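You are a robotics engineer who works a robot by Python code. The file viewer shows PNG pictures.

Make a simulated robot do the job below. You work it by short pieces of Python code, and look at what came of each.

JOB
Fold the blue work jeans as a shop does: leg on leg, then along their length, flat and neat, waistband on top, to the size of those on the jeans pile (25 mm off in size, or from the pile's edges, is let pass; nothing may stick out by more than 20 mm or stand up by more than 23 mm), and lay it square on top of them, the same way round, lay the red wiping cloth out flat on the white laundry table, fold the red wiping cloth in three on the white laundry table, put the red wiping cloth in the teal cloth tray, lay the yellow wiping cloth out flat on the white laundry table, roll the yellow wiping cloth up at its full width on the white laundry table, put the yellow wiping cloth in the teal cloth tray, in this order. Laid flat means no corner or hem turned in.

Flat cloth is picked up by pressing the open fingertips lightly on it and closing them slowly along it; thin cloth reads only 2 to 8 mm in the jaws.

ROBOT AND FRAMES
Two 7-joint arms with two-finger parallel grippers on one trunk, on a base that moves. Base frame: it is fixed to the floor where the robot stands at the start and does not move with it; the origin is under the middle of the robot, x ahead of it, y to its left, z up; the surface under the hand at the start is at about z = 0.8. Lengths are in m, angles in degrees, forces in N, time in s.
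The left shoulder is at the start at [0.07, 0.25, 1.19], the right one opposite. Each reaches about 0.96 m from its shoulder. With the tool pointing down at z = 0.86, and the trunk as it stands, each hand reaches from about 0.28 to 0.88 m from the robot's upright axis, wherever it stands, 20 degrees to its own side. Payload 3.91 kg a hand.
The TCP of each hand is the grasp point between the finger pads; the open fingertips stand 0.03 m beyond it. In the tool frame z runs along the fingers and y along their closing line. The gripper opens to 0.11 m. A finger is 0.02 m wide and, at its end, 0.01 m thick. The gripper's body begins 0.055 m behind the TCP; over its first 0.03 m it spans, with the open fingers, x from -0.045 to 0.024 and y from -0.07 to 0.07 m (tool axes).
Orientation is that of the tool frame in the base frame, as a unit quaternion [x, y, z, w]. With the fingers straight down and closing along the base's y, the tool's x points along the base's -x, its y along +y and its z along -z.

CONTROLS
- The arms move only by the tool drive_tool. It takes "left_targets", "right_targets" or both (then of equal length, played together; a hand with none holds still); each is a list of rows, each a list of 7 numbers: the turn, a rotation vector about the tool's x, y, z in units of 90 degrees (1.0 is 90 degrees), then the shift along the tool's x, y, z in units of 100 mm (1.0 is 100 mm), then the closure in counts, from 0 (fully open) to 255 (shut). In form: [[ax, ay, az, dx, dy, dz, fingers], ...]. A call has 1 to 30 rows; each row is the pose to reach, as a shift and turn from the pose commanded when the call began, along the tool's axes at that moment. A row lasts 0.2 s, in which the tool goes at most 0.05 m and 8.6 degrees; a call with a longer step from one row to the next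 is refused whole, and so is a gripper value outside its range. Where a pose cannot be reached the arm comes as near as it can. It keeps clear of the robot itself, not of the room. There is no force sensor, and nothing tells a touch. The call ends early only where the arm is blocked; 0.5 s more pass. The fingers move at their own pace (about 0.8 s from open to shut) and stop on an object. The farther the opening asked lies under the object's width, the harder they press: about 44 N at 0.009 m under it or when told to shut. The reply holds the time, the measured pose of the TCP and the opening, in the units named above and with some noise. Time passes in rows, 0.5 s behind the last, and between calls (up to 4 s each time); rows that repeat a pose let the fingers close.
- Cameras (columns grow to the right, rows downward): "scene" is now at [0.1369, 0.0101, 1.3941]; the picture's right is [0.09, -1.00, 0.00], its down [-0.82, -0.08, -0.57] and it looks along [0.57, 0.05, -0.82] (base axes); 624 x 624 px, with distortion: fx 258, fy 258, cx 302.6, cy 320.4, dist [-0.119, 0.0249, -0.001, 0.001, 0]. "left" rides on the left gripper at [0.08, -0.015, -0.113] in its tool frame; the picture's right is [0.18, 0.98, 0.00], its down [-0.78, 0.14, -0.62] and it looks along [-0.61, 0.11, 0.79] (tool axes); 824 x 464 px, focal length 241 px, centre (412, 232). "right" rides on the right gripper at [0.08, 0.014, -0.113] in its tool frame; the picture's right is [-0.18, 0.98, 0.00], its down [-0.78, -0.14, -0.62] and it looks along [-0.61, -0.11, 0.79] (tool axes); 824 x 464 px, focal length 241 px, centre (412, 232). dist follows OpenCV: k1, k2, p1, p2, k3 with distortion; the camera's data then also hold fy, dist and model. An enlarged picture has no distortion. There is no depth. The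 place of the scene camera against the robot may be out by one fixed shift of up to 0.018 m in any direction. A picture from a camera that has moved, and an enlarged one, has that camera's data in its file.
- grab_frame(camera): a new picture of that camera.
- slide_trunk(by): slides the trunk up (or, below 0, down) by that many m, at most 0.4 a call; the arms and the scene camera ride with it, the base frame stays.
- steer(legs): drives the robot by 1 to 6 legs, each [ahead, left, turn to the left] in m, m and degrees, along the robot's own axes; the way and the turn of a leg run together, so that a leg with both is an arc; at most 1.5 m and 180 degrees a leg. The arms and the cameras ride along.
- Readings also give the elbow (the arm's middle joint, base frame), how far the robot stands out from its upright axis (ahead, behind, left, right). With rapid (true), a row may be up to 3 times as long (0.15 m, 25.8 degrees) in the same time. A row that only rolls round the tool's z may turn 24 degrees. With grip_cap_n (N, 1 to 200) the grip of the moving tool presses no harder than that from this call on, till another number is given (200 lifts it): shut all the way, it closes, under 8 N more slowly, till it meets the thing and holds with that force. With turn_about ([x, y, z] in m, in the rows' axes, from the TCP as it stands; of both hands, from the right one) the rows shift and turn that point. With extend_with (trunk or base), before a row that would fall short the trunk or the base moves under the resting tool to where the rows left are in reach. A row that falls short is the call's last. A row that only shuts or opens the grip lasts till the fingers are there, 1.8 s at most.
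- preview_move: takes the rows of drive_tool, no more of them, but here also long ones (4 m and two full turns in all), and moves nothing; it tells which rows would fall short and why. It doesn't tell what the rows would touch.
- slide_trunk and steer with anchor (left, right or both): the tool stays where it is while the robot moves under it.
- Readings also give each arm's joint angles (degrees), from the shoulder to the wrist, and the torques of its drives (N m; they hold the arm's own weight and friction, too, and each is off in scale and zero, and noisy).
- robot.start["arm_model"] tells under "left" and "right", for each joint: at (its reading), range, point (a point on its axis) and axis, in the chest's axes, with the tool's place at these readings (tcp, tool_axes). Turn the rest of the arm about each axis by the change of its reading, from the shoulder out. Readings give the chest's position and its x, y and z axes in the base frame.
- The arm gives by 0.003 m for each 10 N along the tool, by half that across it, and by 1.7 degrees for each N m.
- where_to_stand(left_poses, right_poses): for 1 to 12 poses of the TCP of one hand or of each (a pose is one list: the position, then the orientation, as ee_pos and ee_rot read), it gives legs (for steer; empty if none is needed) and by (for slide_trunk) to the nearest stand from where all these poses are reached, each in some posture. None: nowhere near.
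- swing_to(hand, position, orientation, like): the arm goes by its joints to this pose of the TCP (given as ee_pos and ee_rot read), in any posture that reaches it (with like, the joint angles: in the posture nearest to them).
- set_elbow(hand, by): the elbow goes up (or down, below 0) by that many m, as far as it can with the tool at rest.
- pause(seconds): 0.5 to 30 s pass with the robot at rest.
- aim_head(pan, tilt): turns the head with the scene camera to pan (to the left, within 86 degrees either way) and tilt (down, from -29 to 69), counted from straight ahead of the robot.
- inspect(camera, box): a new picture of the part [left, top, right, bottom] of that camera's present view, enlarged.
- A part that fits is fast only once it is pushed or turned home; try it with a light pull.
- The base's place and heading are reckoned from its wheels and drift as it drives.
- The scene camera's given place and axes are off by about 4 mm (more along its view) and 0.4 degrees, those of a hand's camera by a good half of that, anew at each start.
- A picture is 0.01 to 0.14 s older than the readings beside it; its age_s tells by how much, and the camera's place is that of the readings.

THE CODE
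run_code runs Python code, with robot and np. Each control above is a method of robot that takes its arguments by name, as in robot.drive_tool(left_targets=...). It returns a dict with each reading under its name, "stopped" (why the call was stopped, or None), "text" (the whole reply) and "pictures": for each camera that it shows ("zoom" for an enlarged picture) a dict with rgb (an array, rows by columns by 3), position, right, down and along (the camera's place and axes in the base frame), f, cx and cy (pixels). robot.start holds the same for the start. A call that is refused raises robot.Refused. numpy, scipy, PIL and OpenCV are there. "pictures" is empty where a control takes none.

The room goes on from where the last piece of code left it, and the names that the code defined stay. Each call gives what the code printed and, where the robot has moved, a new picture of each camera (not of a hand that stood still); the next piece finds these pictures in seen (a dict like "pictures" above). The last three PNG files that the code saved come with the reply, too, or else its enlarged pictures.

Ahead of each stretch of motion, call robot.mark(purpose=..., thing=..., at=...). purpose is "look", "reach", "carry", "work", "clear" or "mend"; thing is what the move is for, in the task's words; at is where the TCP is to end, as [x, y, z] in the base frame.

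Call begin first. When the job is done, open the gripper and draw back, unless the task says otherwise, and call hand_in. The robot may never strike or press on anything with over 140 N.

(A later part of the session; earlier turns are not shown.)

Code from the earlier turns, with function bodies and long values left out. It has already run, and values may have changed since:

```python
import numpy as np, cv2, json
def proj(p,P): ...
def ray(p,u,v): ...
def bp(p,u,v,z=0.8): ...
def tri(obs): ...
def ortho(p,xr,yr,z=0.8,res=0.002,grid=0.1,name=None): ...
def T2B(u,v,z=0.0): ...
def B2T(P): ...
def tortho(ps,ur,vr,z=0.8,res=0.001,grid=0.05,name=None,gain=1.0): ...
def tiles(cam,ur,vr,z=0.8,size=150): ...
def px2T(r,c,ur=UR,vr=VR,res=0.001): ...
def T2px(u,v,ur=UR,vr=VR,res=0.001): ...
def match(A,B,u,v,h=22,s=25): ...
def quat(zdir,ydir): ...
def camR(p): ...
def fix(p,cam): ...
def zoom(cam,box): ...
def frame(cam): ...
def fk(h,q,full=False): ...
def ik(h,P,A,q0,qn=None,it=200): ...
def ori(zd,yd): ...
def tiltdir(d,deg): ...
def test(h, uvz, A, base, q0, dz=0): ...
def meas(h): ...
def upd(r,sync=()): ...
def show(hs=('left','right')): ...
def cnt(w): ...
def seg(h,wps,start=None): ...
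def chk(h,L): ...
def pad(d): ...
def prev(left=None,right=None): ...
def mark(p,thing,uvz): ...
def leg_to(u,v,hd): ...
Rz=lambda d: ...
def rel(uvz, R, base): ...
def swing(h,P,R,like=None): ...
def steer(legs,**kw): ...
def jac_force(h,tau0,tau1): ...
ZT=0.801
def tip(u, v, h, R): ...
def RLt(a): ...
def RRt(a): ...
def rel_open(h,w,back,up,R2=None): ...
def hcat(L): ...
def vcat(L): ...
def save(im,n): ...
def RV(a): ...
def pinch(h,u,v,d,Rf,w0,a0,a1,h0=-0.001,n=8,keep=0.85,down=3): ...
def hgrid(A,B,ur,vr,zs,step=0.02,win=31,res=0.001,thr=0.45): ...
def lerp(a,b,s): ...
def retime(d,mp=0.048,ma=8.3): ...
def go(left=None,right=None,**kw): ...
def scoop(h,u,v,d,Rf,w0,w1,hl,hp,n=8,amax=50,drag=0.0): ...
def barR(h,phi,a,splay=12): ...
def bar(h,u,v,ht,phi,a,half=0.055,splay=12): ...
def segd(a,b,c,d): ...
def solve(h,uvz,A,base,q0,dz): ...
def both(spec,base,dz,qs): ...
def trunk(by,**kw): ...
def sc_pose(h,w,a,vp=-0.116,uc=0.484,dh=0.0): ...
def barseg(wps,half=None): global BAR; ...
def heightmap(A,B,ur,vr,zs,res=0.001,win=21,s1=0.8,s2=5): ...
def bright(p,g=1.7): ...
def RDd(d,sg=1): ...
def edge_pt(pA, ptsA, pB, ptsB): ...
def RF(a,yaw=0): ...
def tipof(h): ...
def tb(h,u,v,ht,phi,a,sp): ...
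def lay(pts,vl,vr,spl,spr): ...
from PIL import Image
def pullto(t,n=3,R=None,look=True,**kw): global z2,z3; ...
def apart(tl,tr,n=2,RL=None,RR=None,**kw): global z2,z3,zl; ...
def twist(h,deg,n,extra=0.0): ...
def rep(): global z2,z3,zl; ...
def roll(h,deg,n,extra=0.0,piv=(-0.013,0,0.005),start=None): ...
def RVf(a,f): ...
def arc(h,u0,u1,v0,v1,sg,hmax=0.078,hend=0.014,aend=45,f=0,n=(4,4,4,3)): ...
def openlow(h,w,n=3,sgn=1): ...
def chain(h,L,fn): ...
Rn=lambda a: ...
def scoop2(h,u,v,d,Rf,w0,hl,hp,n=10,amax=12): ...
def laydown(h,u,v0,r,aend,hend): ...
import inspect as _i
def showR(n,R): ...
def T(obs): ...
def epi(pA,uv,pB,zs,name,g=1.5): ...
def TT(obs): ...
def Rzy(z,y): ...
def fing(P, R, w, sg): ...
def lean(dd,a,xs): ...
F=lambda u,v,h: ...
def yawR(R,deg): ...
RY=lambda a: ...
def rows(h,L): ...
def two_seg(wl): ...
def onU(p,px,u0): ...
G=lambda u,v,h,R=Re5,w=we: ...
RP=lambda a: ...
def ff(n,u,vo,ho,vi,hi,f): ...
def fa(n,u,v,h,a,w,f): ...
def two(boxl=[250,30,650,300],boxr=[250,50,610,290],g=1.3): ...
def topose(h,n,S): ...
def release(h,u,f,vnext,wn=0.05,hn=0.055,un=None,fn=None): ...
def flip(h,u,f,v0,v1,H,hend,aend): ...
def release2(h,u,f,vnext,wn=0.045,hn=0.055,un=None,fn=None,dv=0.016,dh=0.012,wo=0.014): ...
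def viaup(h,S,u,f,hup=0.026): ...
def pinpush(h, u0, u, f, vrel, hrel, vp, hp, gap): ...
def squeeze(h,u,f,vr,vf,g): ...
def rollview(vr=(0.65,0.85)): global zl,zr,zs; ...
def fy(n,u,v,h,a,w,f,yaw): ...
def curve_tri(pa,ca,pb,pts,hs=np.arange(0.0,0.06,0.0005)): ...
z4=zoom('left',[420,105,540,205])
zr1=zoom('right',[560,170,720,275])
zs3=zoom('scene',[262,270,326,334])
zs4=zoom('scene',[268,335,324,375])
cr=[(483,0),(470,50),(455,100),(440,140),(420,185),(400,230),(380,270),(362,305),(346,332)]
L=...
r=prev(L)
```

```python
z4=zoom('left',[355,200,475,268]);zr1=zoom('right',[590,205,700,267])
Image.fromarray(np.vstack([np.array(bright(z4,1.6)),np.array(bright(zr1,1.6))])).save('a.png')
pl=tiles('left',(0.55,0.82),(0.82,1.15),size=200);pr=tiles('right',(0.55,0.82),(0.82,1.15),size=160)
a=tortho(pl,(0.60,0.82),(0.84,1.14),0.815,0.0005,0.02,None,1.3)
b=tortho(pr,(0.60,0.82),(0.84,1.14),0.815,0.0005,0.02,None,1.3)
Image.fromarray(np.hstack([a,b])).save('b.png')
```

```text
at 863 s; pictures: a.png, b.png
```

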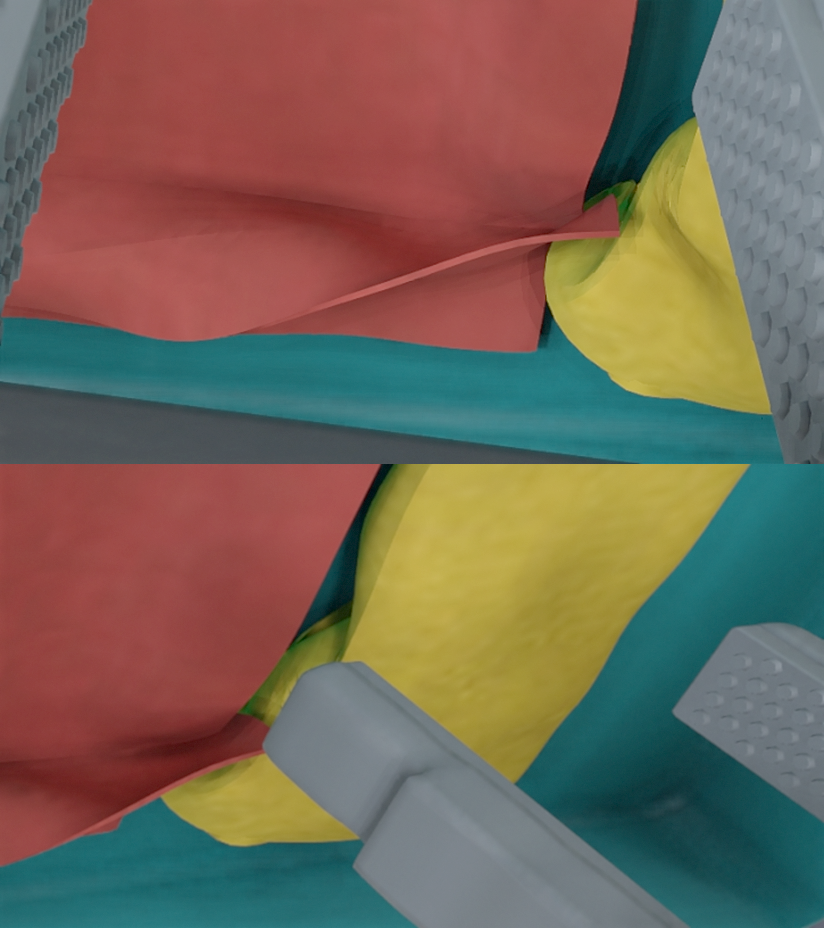

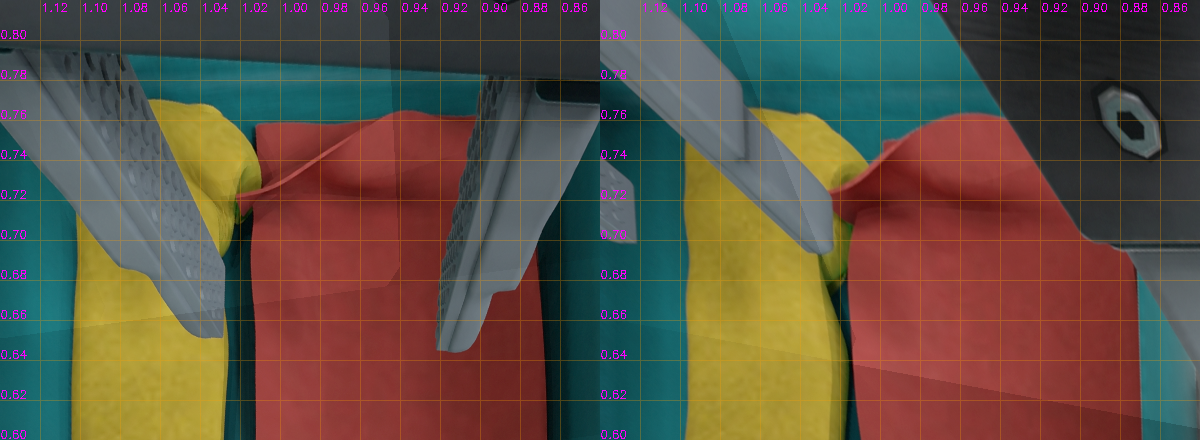

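```python
cr=[(0,400),(60,381),(100,365),(150,335),(200,307),(240,293),(264,288),(285,284)]
curve_tri(zr1,cr,z4,[(240,334),(300,317),(350,299),(400,281),(450,261),(500,246),(540,237),(580,235),(619,235)])
print('left edge');curve_tri(zr1,[(380,0),(340,85),(300,165),(270,212),(240,250)],z4,[(636,10),(628,60),(615,110),(598,160),(585,200)])
print('bulge');curve_tri(zr1,[(162,334),(185,358),(215,378),(240,382),(290,379),(355,376)],z4,[(546,285),(560,325),(590,358),(620,388),(660,397),(720,408)])
print('lower corner',TT([(z4,537,351),(zr1,118,367)]))
```

```text
(240, 334) d 20.8 h 0.0385 [0.734 0.951 0.84 ]
(300, 317) d 0.4 h 0.0270 [0.74  0.962 0.828]
(350, 299) d 0.3 h 0.0305 [0.73  0.971 0.832]
(400, 281) d 0.5 h 0.0305 [0.724 0.98  0.832]
(450, 261) d 0.4 h 0.0280 [0.72  0.989 0.829]
(500, 246) d 0.1 h 0.0250 [0.718 0.998 0.826]
(540, 237) d 0.3 h 0.0230 [0.717 1.005 0.824]
(580, 235) d 0.4 h 0.0205 [0.717 1.013 0.822]
(619, 235) d 0.2 h 0.0200 [0.717 1.02  0.821]
left edge
(636, 10) d 0.3 h 0.0170 [0.667 1.013 0.818]
(628, 60) d 0.3 h 0.0165 [0.678 1.014 0.818]
(615, 110) d 0.5 h 0.0155 [0.691 1.014 0.816]
(598, 160) d 0.2 h 0.0145 [0.704 1.014 0.816]
(585, 200) d 18.5 h 0.0165 [0.712 1.013 0.818]
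bulge
(546, 285) d 5.0 h 0.0075 [0.744 1.012 0.808]
(560, 325) d 0.4 h 0.0135 [0.749 1.016 0.814]
(590, 358) d 0.1 h 0.0340 [0.736 1.018 0.835]
(620, 388) d 10.9 h 0.0195 [0.76 1.03 0.82]
(660, 397) d 7.8 h 0.0070 [0.776 1.044 0.808]
(720, 408) d 5.8 h 0.0000 [0.786 1.061 0.801]
lower corner (array([ 0.7734,  1.0166, -0.0024]), np.float64(0.0011))
at 863 s; pictures: none, as the robot has not moved
```

```python
mark('mend','red wiping cloth',(0.742,0.987,ZT+0.037))
L=seg('left',[fa(5,0.672,0.987,0.045,0,0.03,14),fa(3,0.690,0.987,0.019,0,0.03,15),fa(3,0.714,0.987,0.017,0,0.03,15),fa(3,0.736,0.988,0.014,0,0.03,12),fa(3,0.745,0.988,0.006,0,0.03,10),fa(2,0.745,0.988,0.006,0,0.03,10),fa(4,0.746,0.986,0.04,0,0.03,10),fa(4,0.725,0.975,0.105,0,0.06,6)])
r=prev(L)
if 'every row' in r['text']:
    go(L)
    z1=zoom('left',[260,60,560,240]);Image.fromarray(np.array(bright(z1,1.5))).save('a.png')
    z2=zoom('right',[530,60,800,280]);Image.fromarray(np.array(bright(z2,1.6))).save('b.png')
    zs=zoom('scene',[225,262,335,372]);Image.fromarray(np.array(bright(zs,1.4))).save('c.png')
```

```text
{'left': (np.float64(0.0242), np.float64(1.9))} 27
every row is in reach
t 868.4 stopped None base [0.0916, 0.8669, -5.8] chest z 1.28
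left uvz [0.7217 0.974  0.9358] err mm [-0.1 -1.  -0. ] rot err 0.2 w 0.0596 q [70.2, 18.5, -78.6, 67.3, 66.2, -82.9, 47.5] tau [28.21, 0.56, 8.59, 2.6, -0.19, 0.11, 0.01]
at 868 s; pictures: scene, left, a.png, b.png, c.png
```

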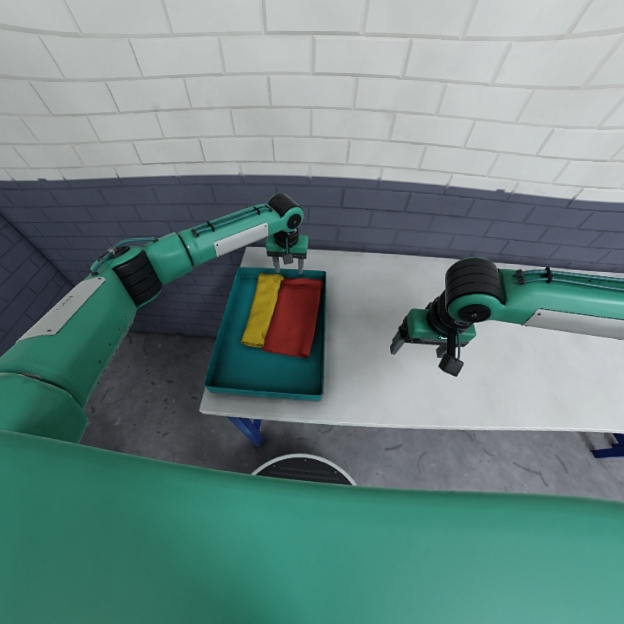

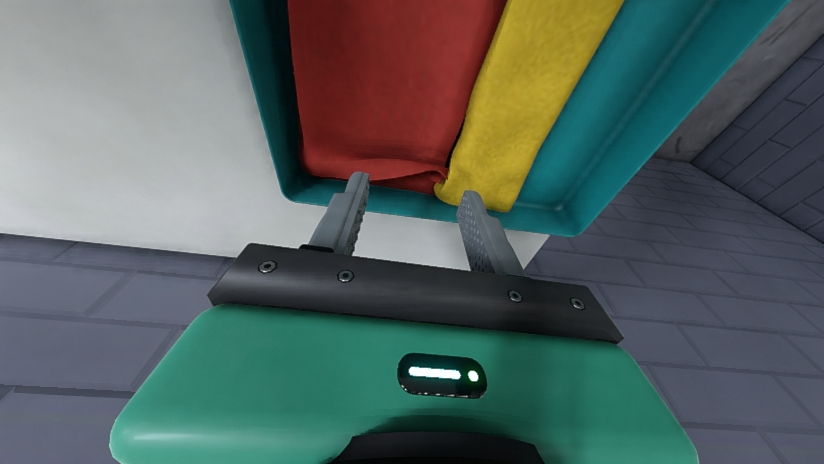

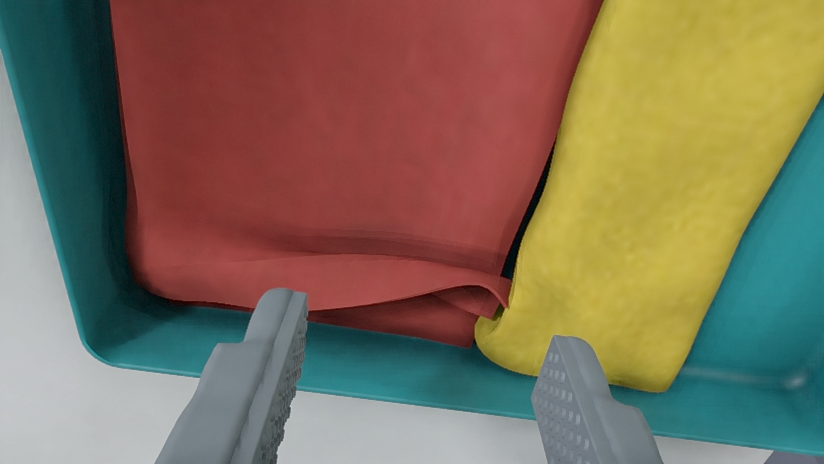

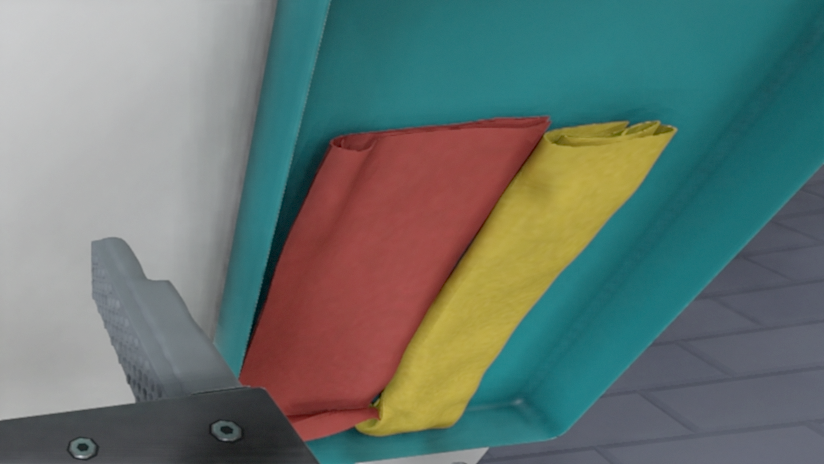

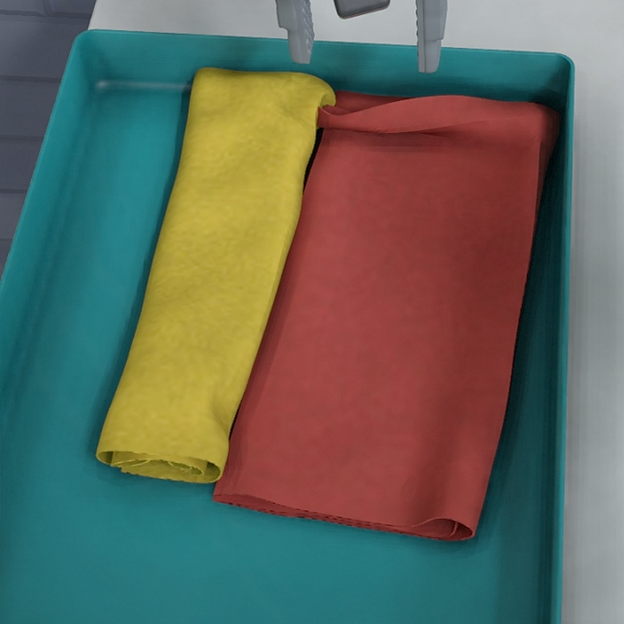

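```python
ps=tiles('scene',(0.40,0.82),(0.82,1.18),size=70)
pl=tiles('left',(0.55,0.82),(0.8,1.2),size=220)
a=tortho(ps,(0.44,0.82),(0.82,1.18),0.815,0.0006,0.02,None,1.3)
b=tortho(pl,(0.44,0.82),(0.82,1.18),0.815,0.0006,0.02,None,1.3)
Image.fromarray(np.hstack([a,b])).save('b.png')
z4=zoom('left',[350,135,470,205]);zr1=zoom('right',[595,210,705,272])
Image.fromarray(np.vstack([np.array(bright(z4,1.6)),np.array(bright(zr1,1.6))])).save('a.png')
zs2=zoom('scene',[272,264,328,304]);Image.fromarray(np.array(bright(zs2,1.5))).save('c.png')
```

```text
at 868 s; pictures: b.png, a.png, c.png
```

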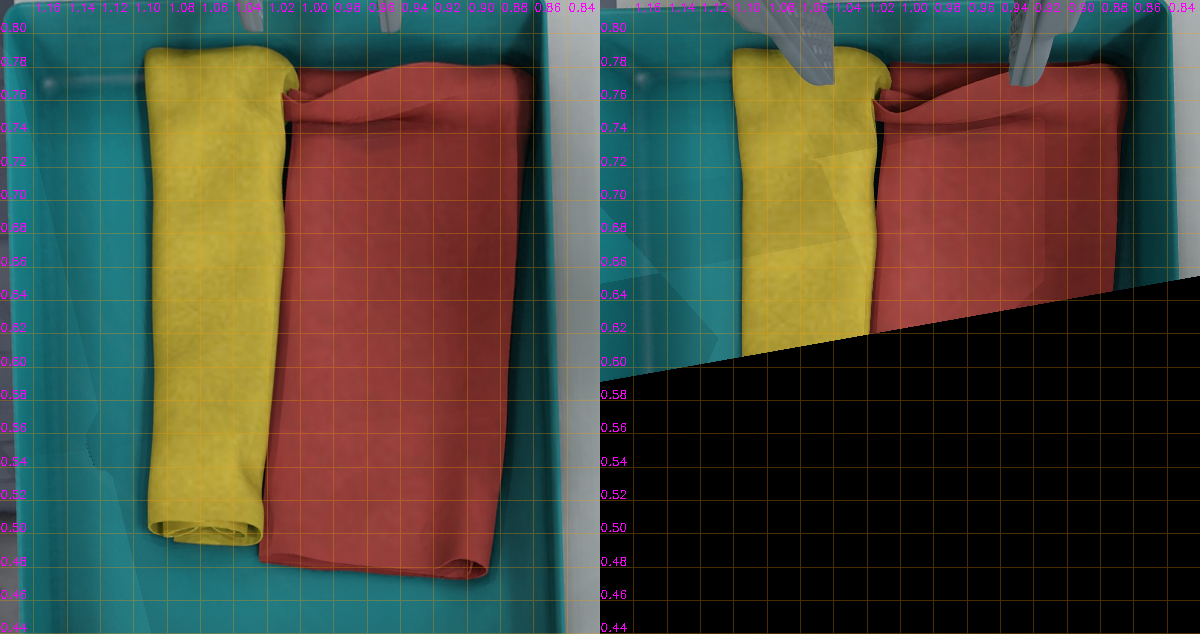

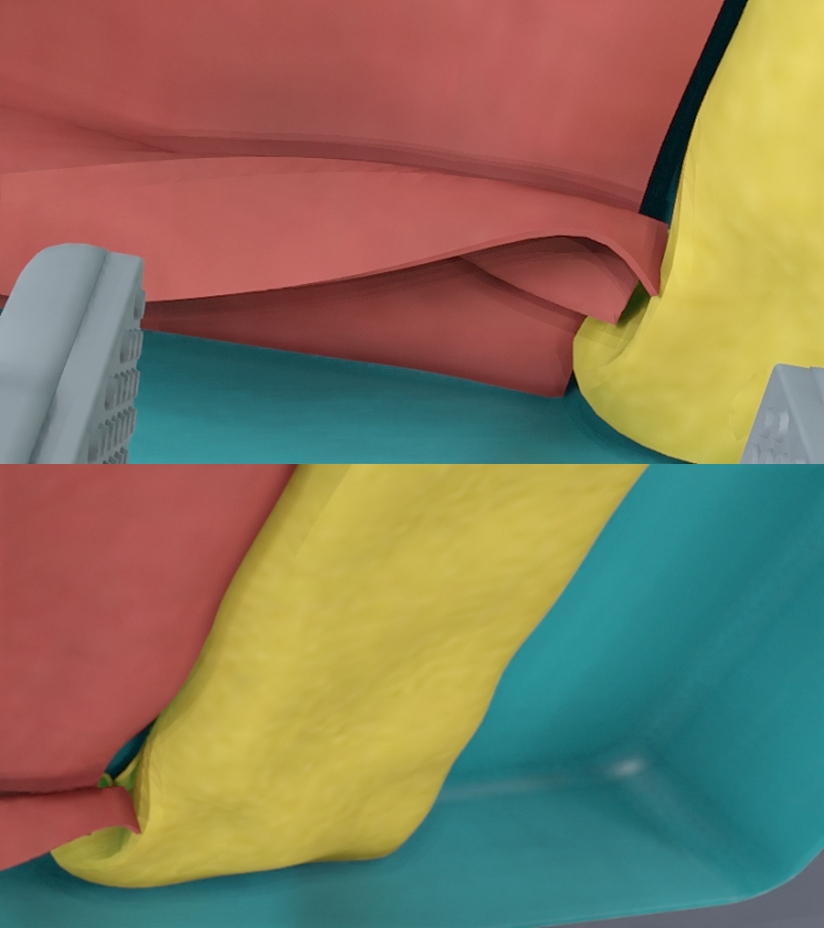

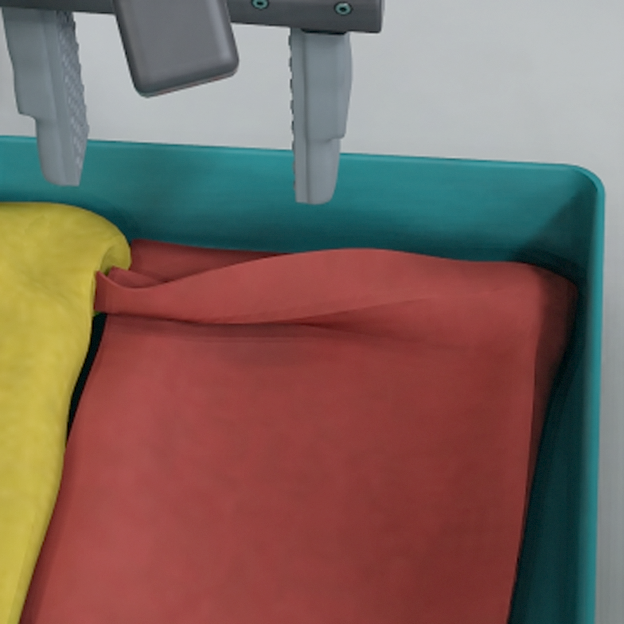

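```python
print('free edge');curve_tri(zs2,[(97,275),(115,286),(145,288),(180,281),(230,267),(280,256),(330,249),(370,248),(420,255),(470,260),(530,263)],z4,[(145,302),(230,295),(320,282),(400,268),(480,246),(540,236),(590,237),(620,254),(657,296)])
print('ridge');curve_tri(zs2,[(97,312),(140,316),(200,323),(260,323),(310,316),(350,309),(420,300)],z4,[(60,166),(150,160),(260,156),(380,165),(500,182),(600,203),(660,224)])
print('lower corner',TT([(z4,564,396),(zs2,133,240)]))
print('fold1 corner',TT([(z4,616,323),(zs2,111,267)]))
print('P',TT([(z4,657,296),(zs2,97,273),(zr1,138,368)]))
print('yellow far edge');curve_tri(zs2,[(0,202),(50,204),(90,213),(120,232),(131,255)],z4,[(575,370),(595,410),(630,438),(680,458)])
```

```text
free edge
(145, 302) d 0.4 h 0.0285 [0.768 0.937 0.83 ]
(230, 295) d 0.2 h 0.0285 [0.764 0.949 0.83 ]
(320, 282) d 0.6 h 0.0275 [0.76  0.962 0.828]
(400, 268) d 0.2 h 0.0255 [0.757 0.974 0.826]
(480, 246) d 0.2 h 0.0270 [0.75  0.985 0.828]
(540, 236) d 0.1 h 0.0285 [0.746 0.993 0.83 ]
(590, 237) d 0.1 h 0.0315 [0.743 1.    0.832]
(620, 254) d 0.2 h 0.0330 [0.744 1.005 0.834]
(657, 296) d 16.9 h 0.0260 [0.754 1.014 0.827]
ridge
(60, 166) d 0.2 h 0.0220 [0.751 0.922 0.823]
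(150, 160) d 0.2 h 0.0205 [0.748 0.935 0.822]
(260, 156) d 0.2 h 0.0175 [0.746 0.951 0.818]
(380, 165) d 0.5 h 0.0150 [0.746 0.969 0.816]
(500, 182) d 0.3 h 0.0165 [0.745 0.987 0.818]
(600, 203) d 0.2 h 0.0165 [0.745 1.003 0.818]
(660, 224) d 15.9 h 0.0160 [0.747 1.013 0.817]
lower corner (array([0.7872, 1.0055, 0.0064]), np.float64(0.0024))
fold1 corner (array([0.7639, 1.0083, 0.018 ]), np.float64(0.0021))
P (array([0.7554, 1.0111, 0.0238]), np.float64(0.003))
yellow far edge
(575, 370) d 0.1 h 0.0330 [0.765 1.003 0.834]
(595, 410) d 0.1 h 0.0215 [0.779 1.011 0.822]
(630, 438) d 0.2 h 0.0190 [0.785 1.018 0.82 ]
(680, 458) d 0.1 h 0.0165 [0.79  1.029 0.818]
at 868 s; pictures: none, as the robot has not moved
```

```python
mark('mend','red wiping cloth',(0.50,0.944,ZT+0.036))
R=seg('right',[fy(7,0.50,0.90,0.11,0,0.07,12,-2),fy(4,0.535,0.955,0.03,0,0.07,12,-3),fy(3,0.536,0.956,0.006,0,0.07,12,-3),fy(1,0.536,0.956,0.006,0,0.07,12,-3),fy(8,0.500,0.944,0.006,0,0.07,12,1),fy(1,0.500,0.944,0.006,0,0.07,12,1)])
L=seg('left',[fy(7,0.735,1.04,0.085,0,0.02,4,0),fy(4,0.735,1.056,0.045,0,0.02,4,0),fy(3,0.735,1.056,0.014,0,0.02,4,0),fy(1,0.735,1.056,0.014,0,0.02,4,0),fy(8,0.674,1.061,0.014,0,0.02,4,0),fy(1,0.674,1.061,0.014,0,0.02,4,0),fy(3,0.676,1.061,0.05,0,0.02,4,0),fy(4,0.715,1.01,0.10,0,0.05,4,0)])
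r=prev(L,R)
if 'every row' in r['text']:
    go(L,R)
    z1=zoom('left',[230,20,590,240]);Image.fromarray(np.array(bright(z1,1.5))).save('a.png')
    z2=zoom('right',[250,40,700,290]);Image.fromarray(np.array(bright(z2,1.6))).save('b.png')
    zs=zoom('scene',[225,262,345,382]);Image.fromarray(np.array(bright(zs,1.4))).save('c.png')
```

```text
{'left': (np.float64(0.0271), np.float64(0.3)), 'right': (np.float64(0.0483), np.float64(1.0))} 31
every row is in reach
t 876.3 stopped None base [0.0916, 0.8669, -5.8] chest z 1.2799
left uvz [0.7135 1.0085 0.9306] err mm [ 0.6 -1.5 -0.3] rot err 0.2 w 0.0495 q [69.3, 22.0, -77.9, 69.0, 67.7, -84.0, 45.3] tau [27.85, 2.25, 8.85, 3.04, -0.35, 0.17, 0.11]
right uvz [0.4917 0.9453 0.8382] err mm [-2.1  1.4  1.9] rot err 0.2 w 0.0698 q [71.4, 7.1, -107.8, 93.4, 56.5, -72.9, 95.4] tau [19.17, -0.14, 5.68, 0.54, -0.03, -0.35, -0.18]
at 876 s; pictures: scene, right, left, a.png, b.png, c.png
```

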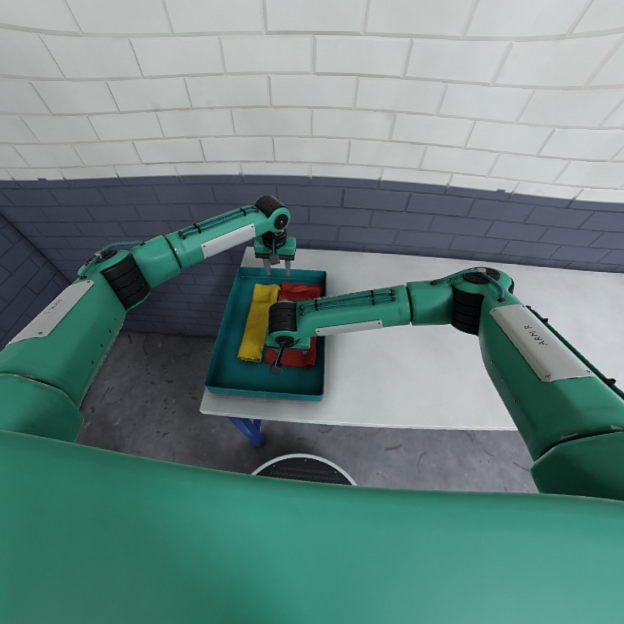

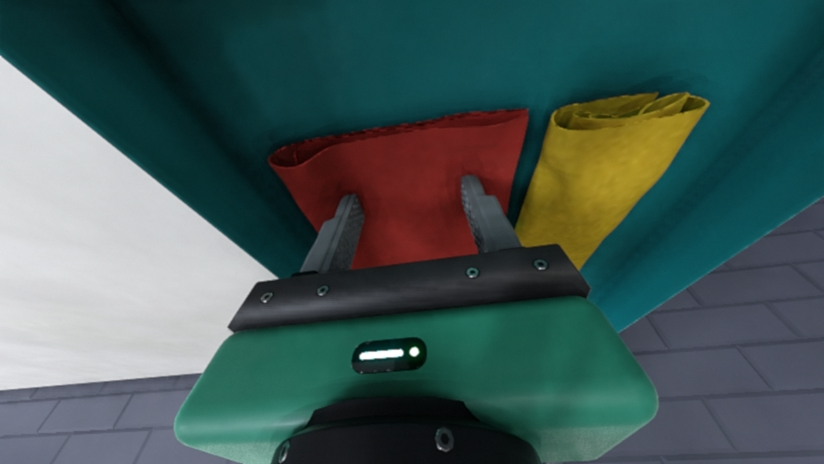

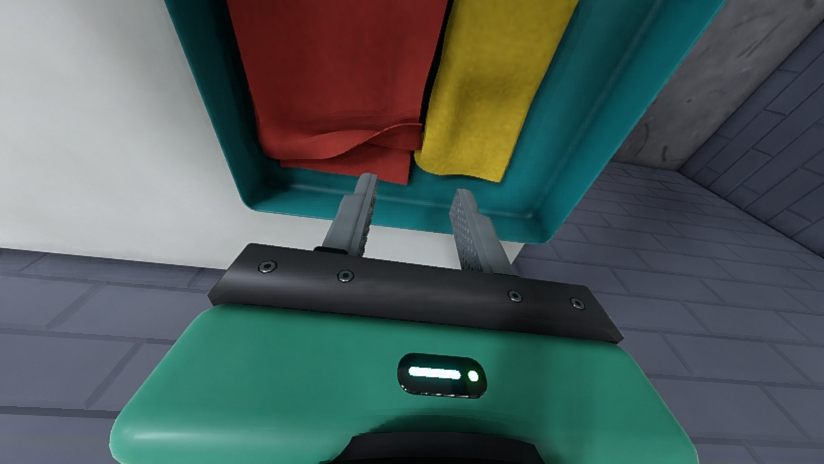

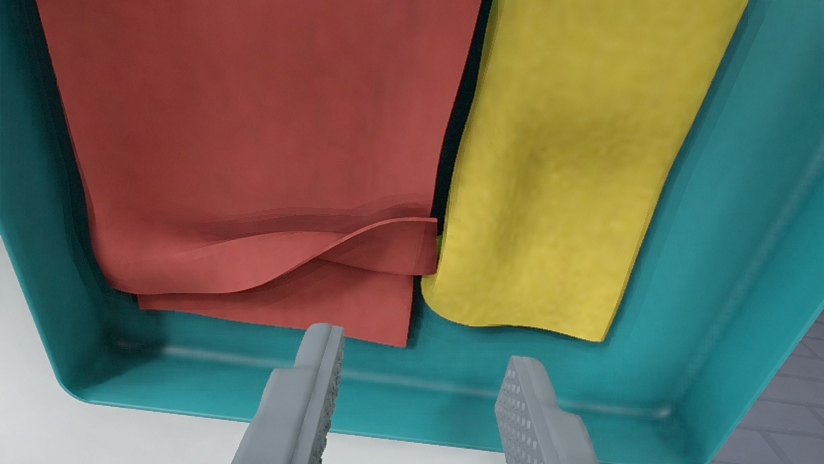

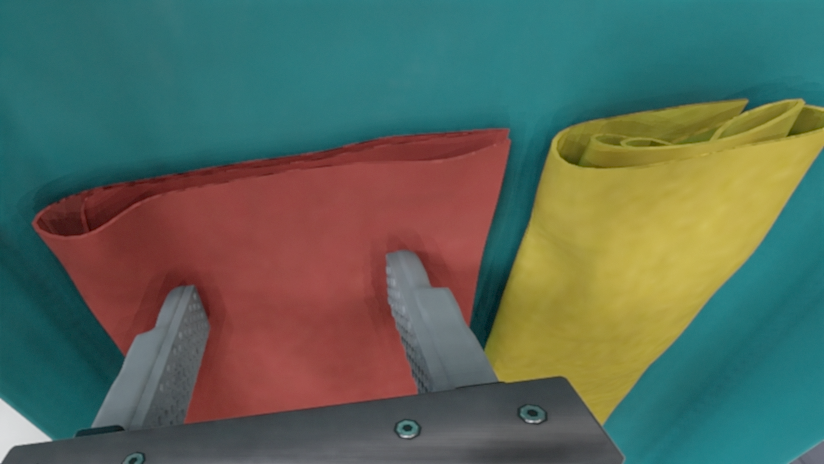

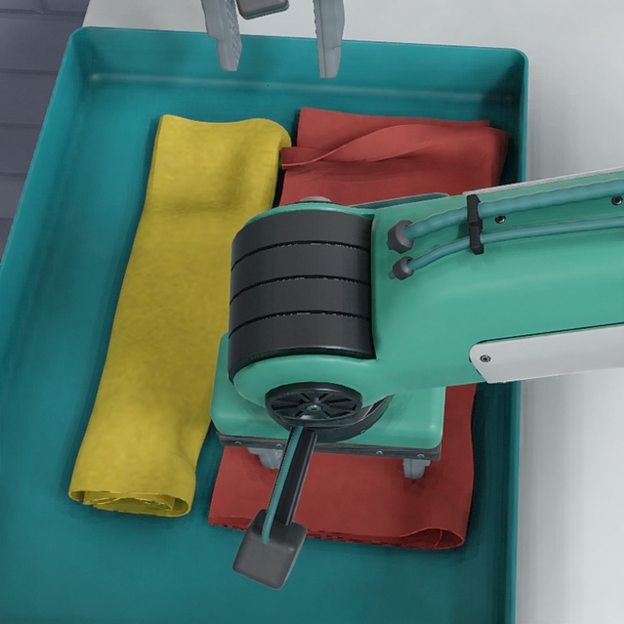

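```python
pl=tiles('left',(0.55,0.82),(0.8,1.2),size=220)
b=tortho(pl,(0.60,0.82),(0.84,1.16),0.815,0.0004,0.02,'b.png',1.3)
z4=zoom('left',[330,108,450,186]);zs2=zoom('scene',[266,272,314,308])
Image.fromarray(np.array(bright(z4,1.7))).save('a.png');Image.fromarray(np.array(bright(zs2,1.6))).save('c.png')
```

```text
at 876 s; pictures: b.png, a.png, c.png
```

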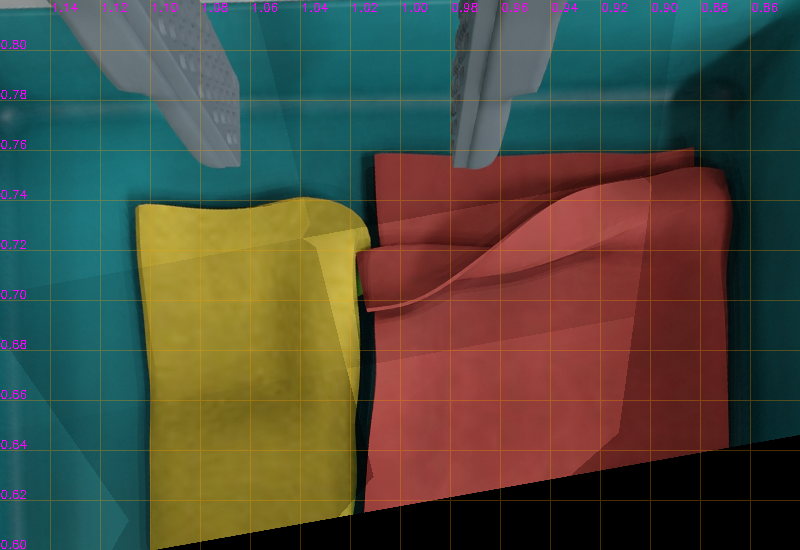

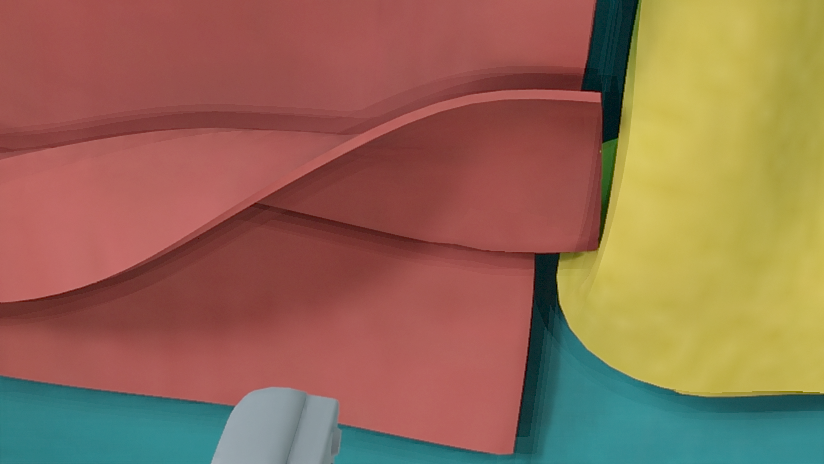

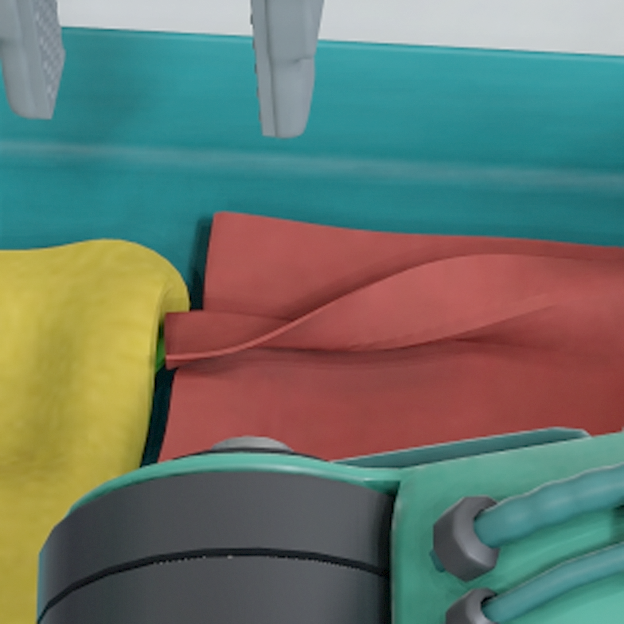

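```python
print('P',TT([(z4,600,93),(zs2,166,356)]),'crease',TT([(z4,597,249),(zs2,166,313)]),'lower',TT([(z4,513,453),(zs2,216,212)]))
mark('mend','red wiping cloth',(0.735,0.979,ZT+0.043))
L=seg('left',[fa(4,0.680,0.982,0.045,0,0.03,6),fa(3,0.678,0.979,0.014,0,0.03,6),fa(4,0.704,0.979,0.013,0,0.03,8),fa(6,0.742,0.979,0.013,0,0.03,10),fa(3,0.748,0.979,0.04,0,0.03,10),fa(4,0.73,0.985,0.10,0,0.06,6)])
R=seg('right',[fy(10,0.500,0.944,0.006,0,0.07,12,1),fy(7,0.480,0.943,0.006,0,0.07,12,1)])
r=prev(L,R)
if 'every row' in r['text']:
    go(L,R)
    z4=zoom('left',[270,70,530,217]);zs2=zoom('scene',[250,264,328,322])
    Image.fromarray(np.array(bright(z4,1.6))).save('a.png');Image.fromarray(np.array(bright(zs2,1.5))).save('c.png')
```

```text
P (array([0.6917, 1.0095, 0.028 ]), np.float64(0.0025)) crease (array([0.7208, 1.0153, 0.011 ]), np.float64(0.0026)) lower (array([7.6730e-01, 1.0091e+00, 2.0000e-04]), np.float64(0.0024))
{'left': (np.float64(0.0225), np.float64(1.0)), 'right': (np.float64(0.0041), np.float64(0.0))} 24
every row is in reach
t 881.7 stopped None base [0.0916, 0.8669, -5.8] chest z 1.2796
left uvz [0.7273 0.9813 0.9294] err mm [ 0.4 -3.7 -1.4] rot err 0.2 w 0.0597 q [69.9, 18.7, -78.7, 65.9, 66.3, -82.0, 46.0] tau [27.6, 0.11, 8.88, 2.76, -0.2, 0.15, 0.04]
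right uvz [0.4722 0.9421 0.8383] err mm [-1.6 -0.8  2. ] rot err 0.2 w 0.07 q [70.7, 7.5, -108.1, 96.5, 54.9, -74.3, 98.1] tau [18.39, -0.86, 5.89, 1.53, 0.13, -0.23, -0.24]
at 882 s; pictures: scene, right, left, a.png, c.png
```

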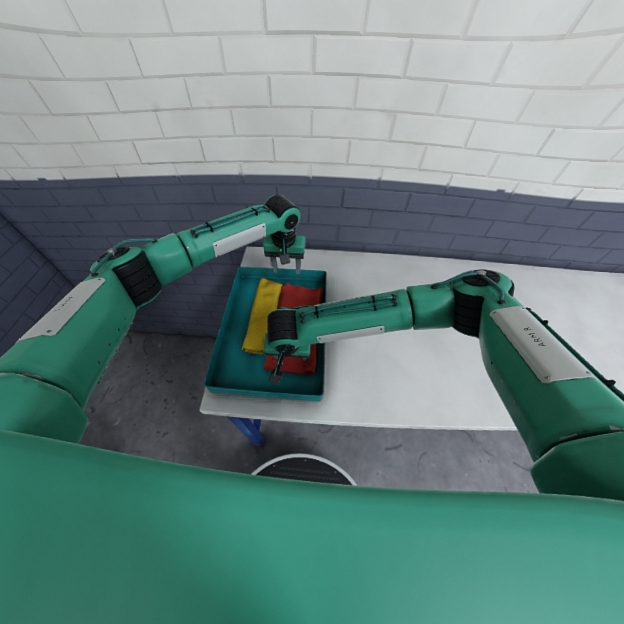

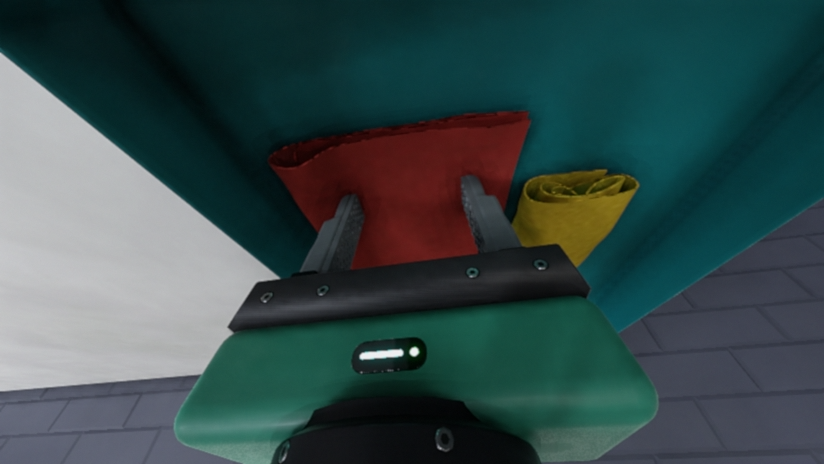

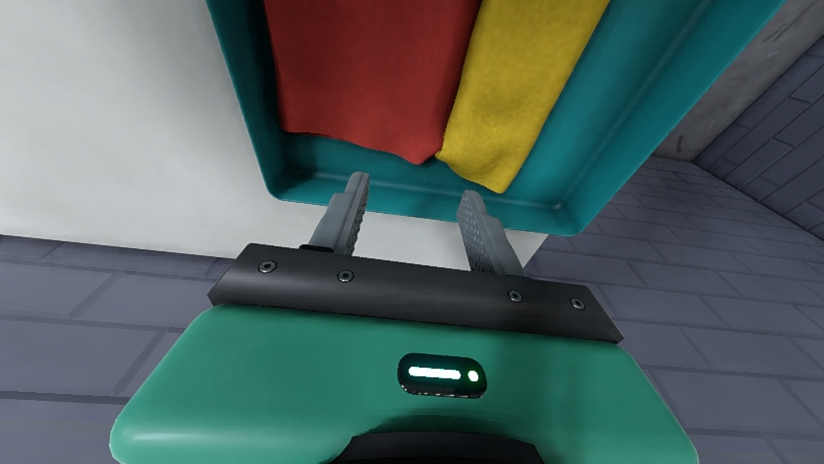

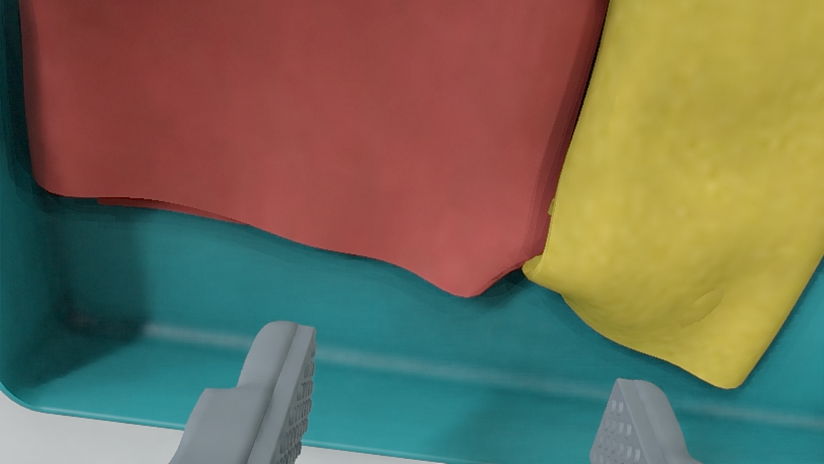

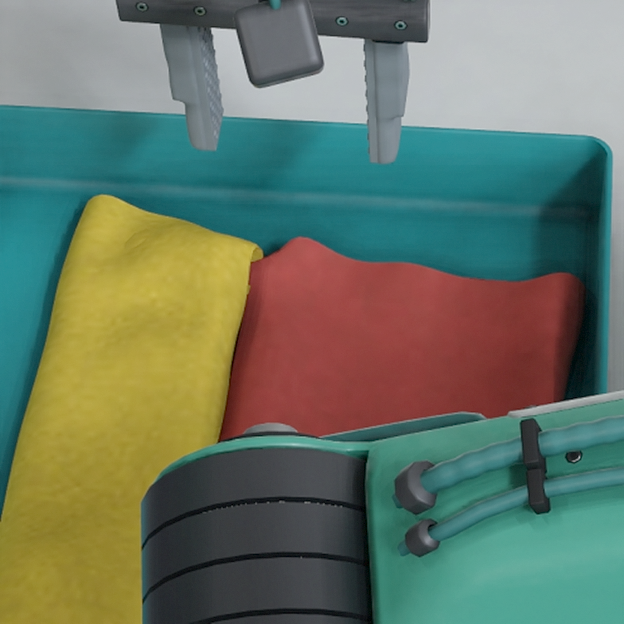

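```python
mark('clear','red wiping cloth',(0.42,0.78,ZT+0.19))
R=seg('right',[fy(3,0.480,0.943,0.035,0,0.07,12,1),fy(3,0.465,0.91,0.10,0,0.08,12,0),fy(5,0.42,0.78,0.16,0,0.09,8,0)])
r=prev(None,R)
if 'every row' in r['text']:
    go(None,R)
    ps=tiles('scene',(0.36,0.82),(0.82,1.18),size=70)
    pl=tiles('left',(0.55,0.82),(0.8,1.2),size=220)
    a=tortho(ps,(0.38,0.82),(0.82,1.18),0.815,0.0006,0.02,None,1.3)
    b=tortho(pl,(0.38,0.82),(0.82,1.18),0.815,0.0006,0.02,None,1.3)
    Image.fromarray(np.hstack([a,b])).save('b.png')
    zs=zoom('scene',[232,328,276,372]);zs2=zoom('scene',[250,268,294,312])
    Image.fromarray(np.hstack([np.array(bright(zs,1.4)),np.array(bright(zs2,1.4))])).save('c.png')
```

```text
{'right': (np.float64(0.0362), np.float64(0.8))} 11
every row is in reach
t 884.7 stopped None base [0.0916, 0.8669, -5.8] chest z 1.2811
right uvz [0.4158 0.78   0.9888] err mm [-0.   0.  -1.9] rot err 0.3 w 0.0904 q [83.5, 34.2, -101.9, 129.5, 67.5, -82.7, 98.1] tau [19.62, 1.68, 7.67, 0.1, -0.33, -0.25, -0.25]
at 885 s; pictures: scene, right, b.png, c.png
```

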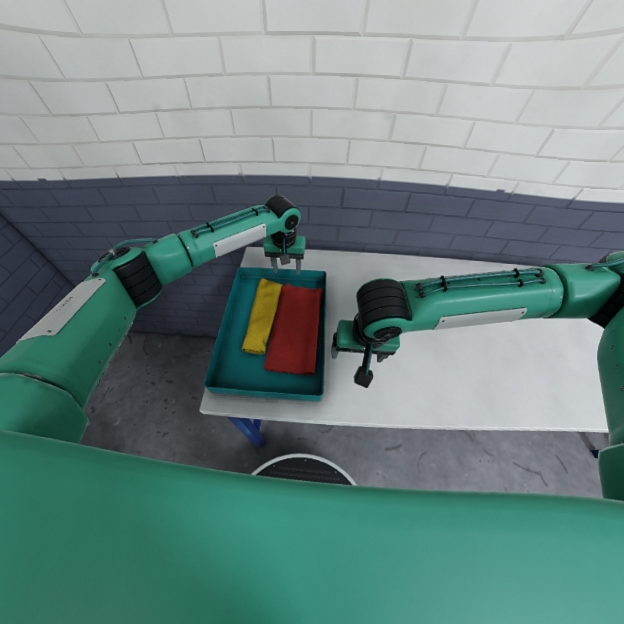

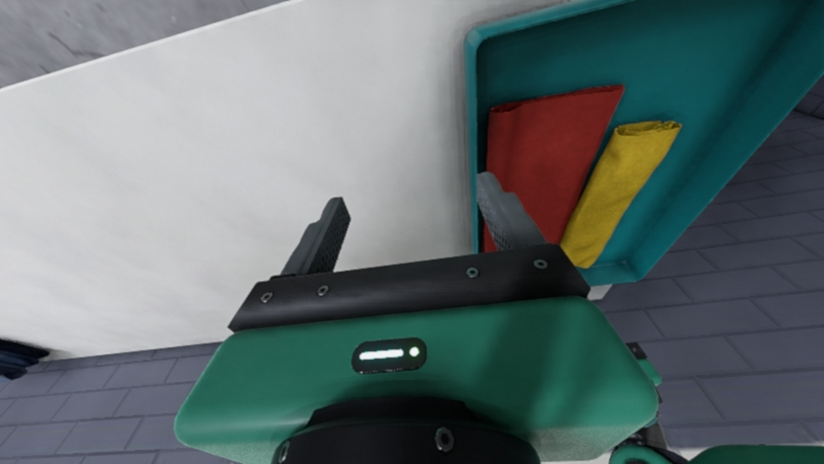

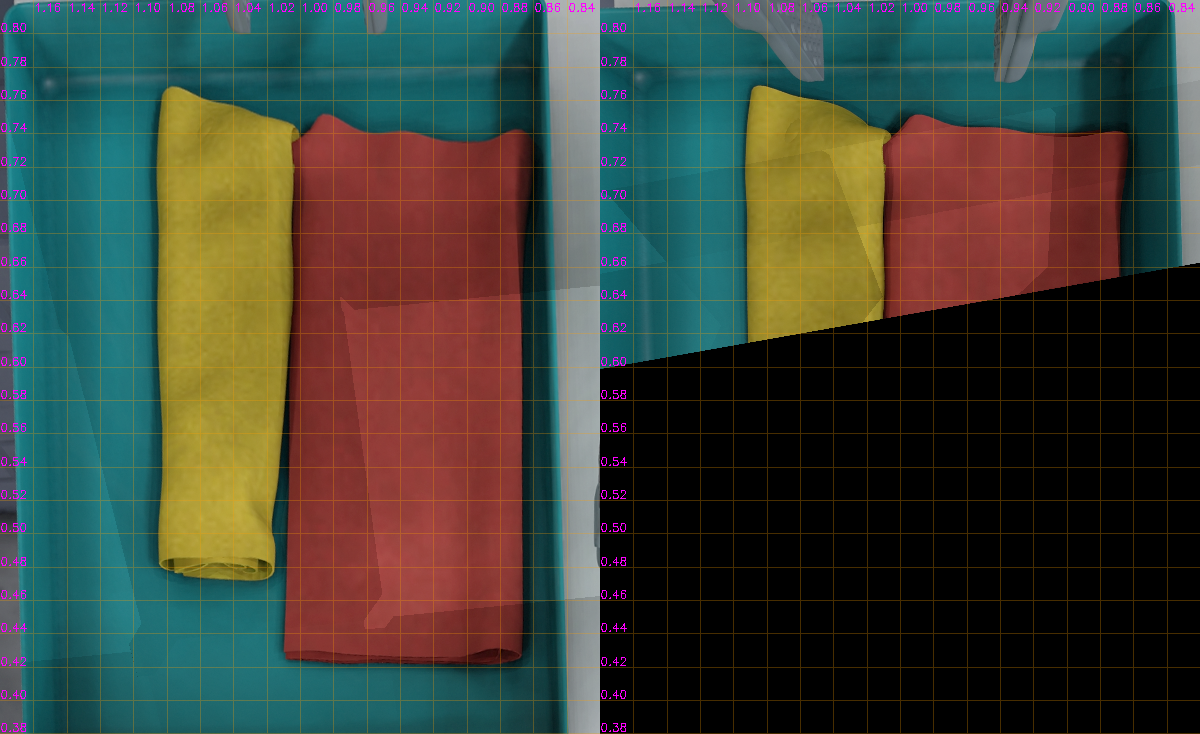

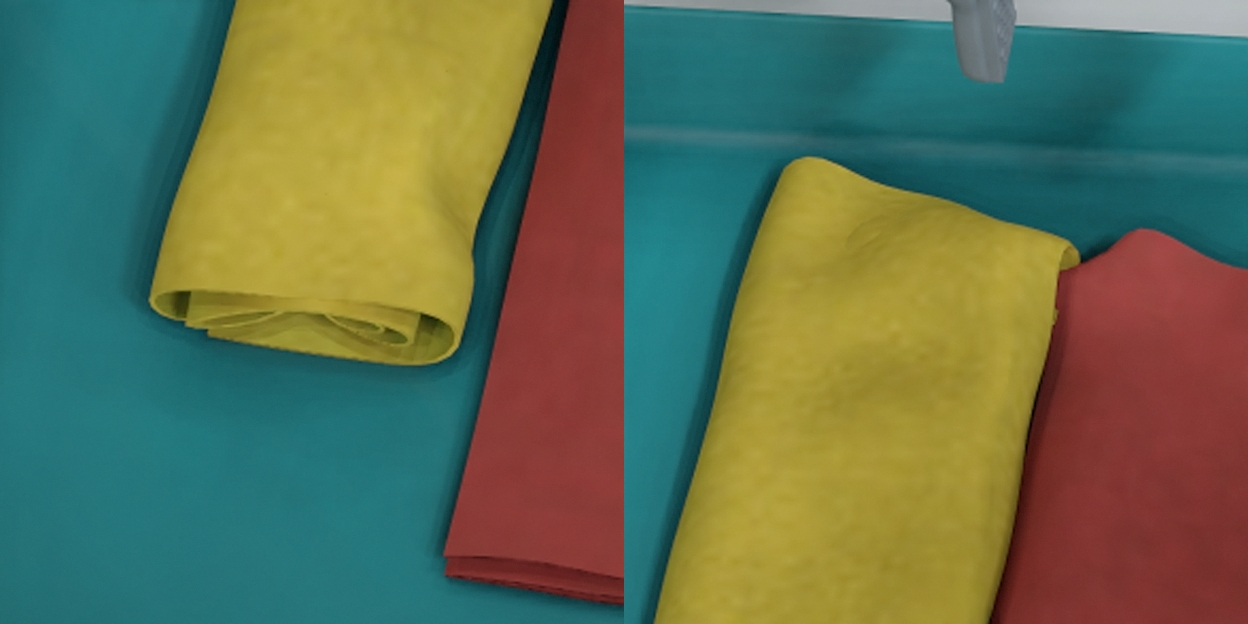

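```python
z3=zoom('right',[603,105,693,156]);zr1=zoom('right',[530,170,700,280]);z4=zoom('left',[400,90,600,203])
Image.fromarray(np.vstack([np.array(bright(z3,1.5)),np.array(bright(zr1,1.5))])).save('a.png')
Image.fromarray(np.array(bright(z4,1.4))).save('b.png')
print('near end by plane u=0.474:')
for q in [(150,300),(175,288),(250,291),(330,297),(400,304),(445,320),(458,345),(420,365),(300,354),(208,337)]:
    d=ray(zs,*q);P0=zs['position'];a=B2T(P0);b=B2T(P0+d);t=(0.474-a[0])/(b[0]-a[0]);print(q,np.round(np.array(a)+t*(np.array(b)-np.array(a))-[0,0,ZT],4))
```

```text
near end by plane u=0.474:
(150, 300) [0.474  1.0796 0.0298]
(175, 288) [0.474  1.0729 0.0363]
(250, 291) [0.474  1.0566 0.038 ]
(330, 297) [0.474  1.0394 0.0385]
(400, 304) [0.474  1.0245 0.0382]
(445, 320) [0.474  1.0157 0.0327]
(458, 345) [0.474  1.0143 0.0216]
(420, 365) [0.474  1.024  0.0104]
(300, 354) [0.474  1.0503 0.0105]
(208, 337) [0.474  1.0699 0.0147]
at 885 s; pictures: a.png, b.png
```

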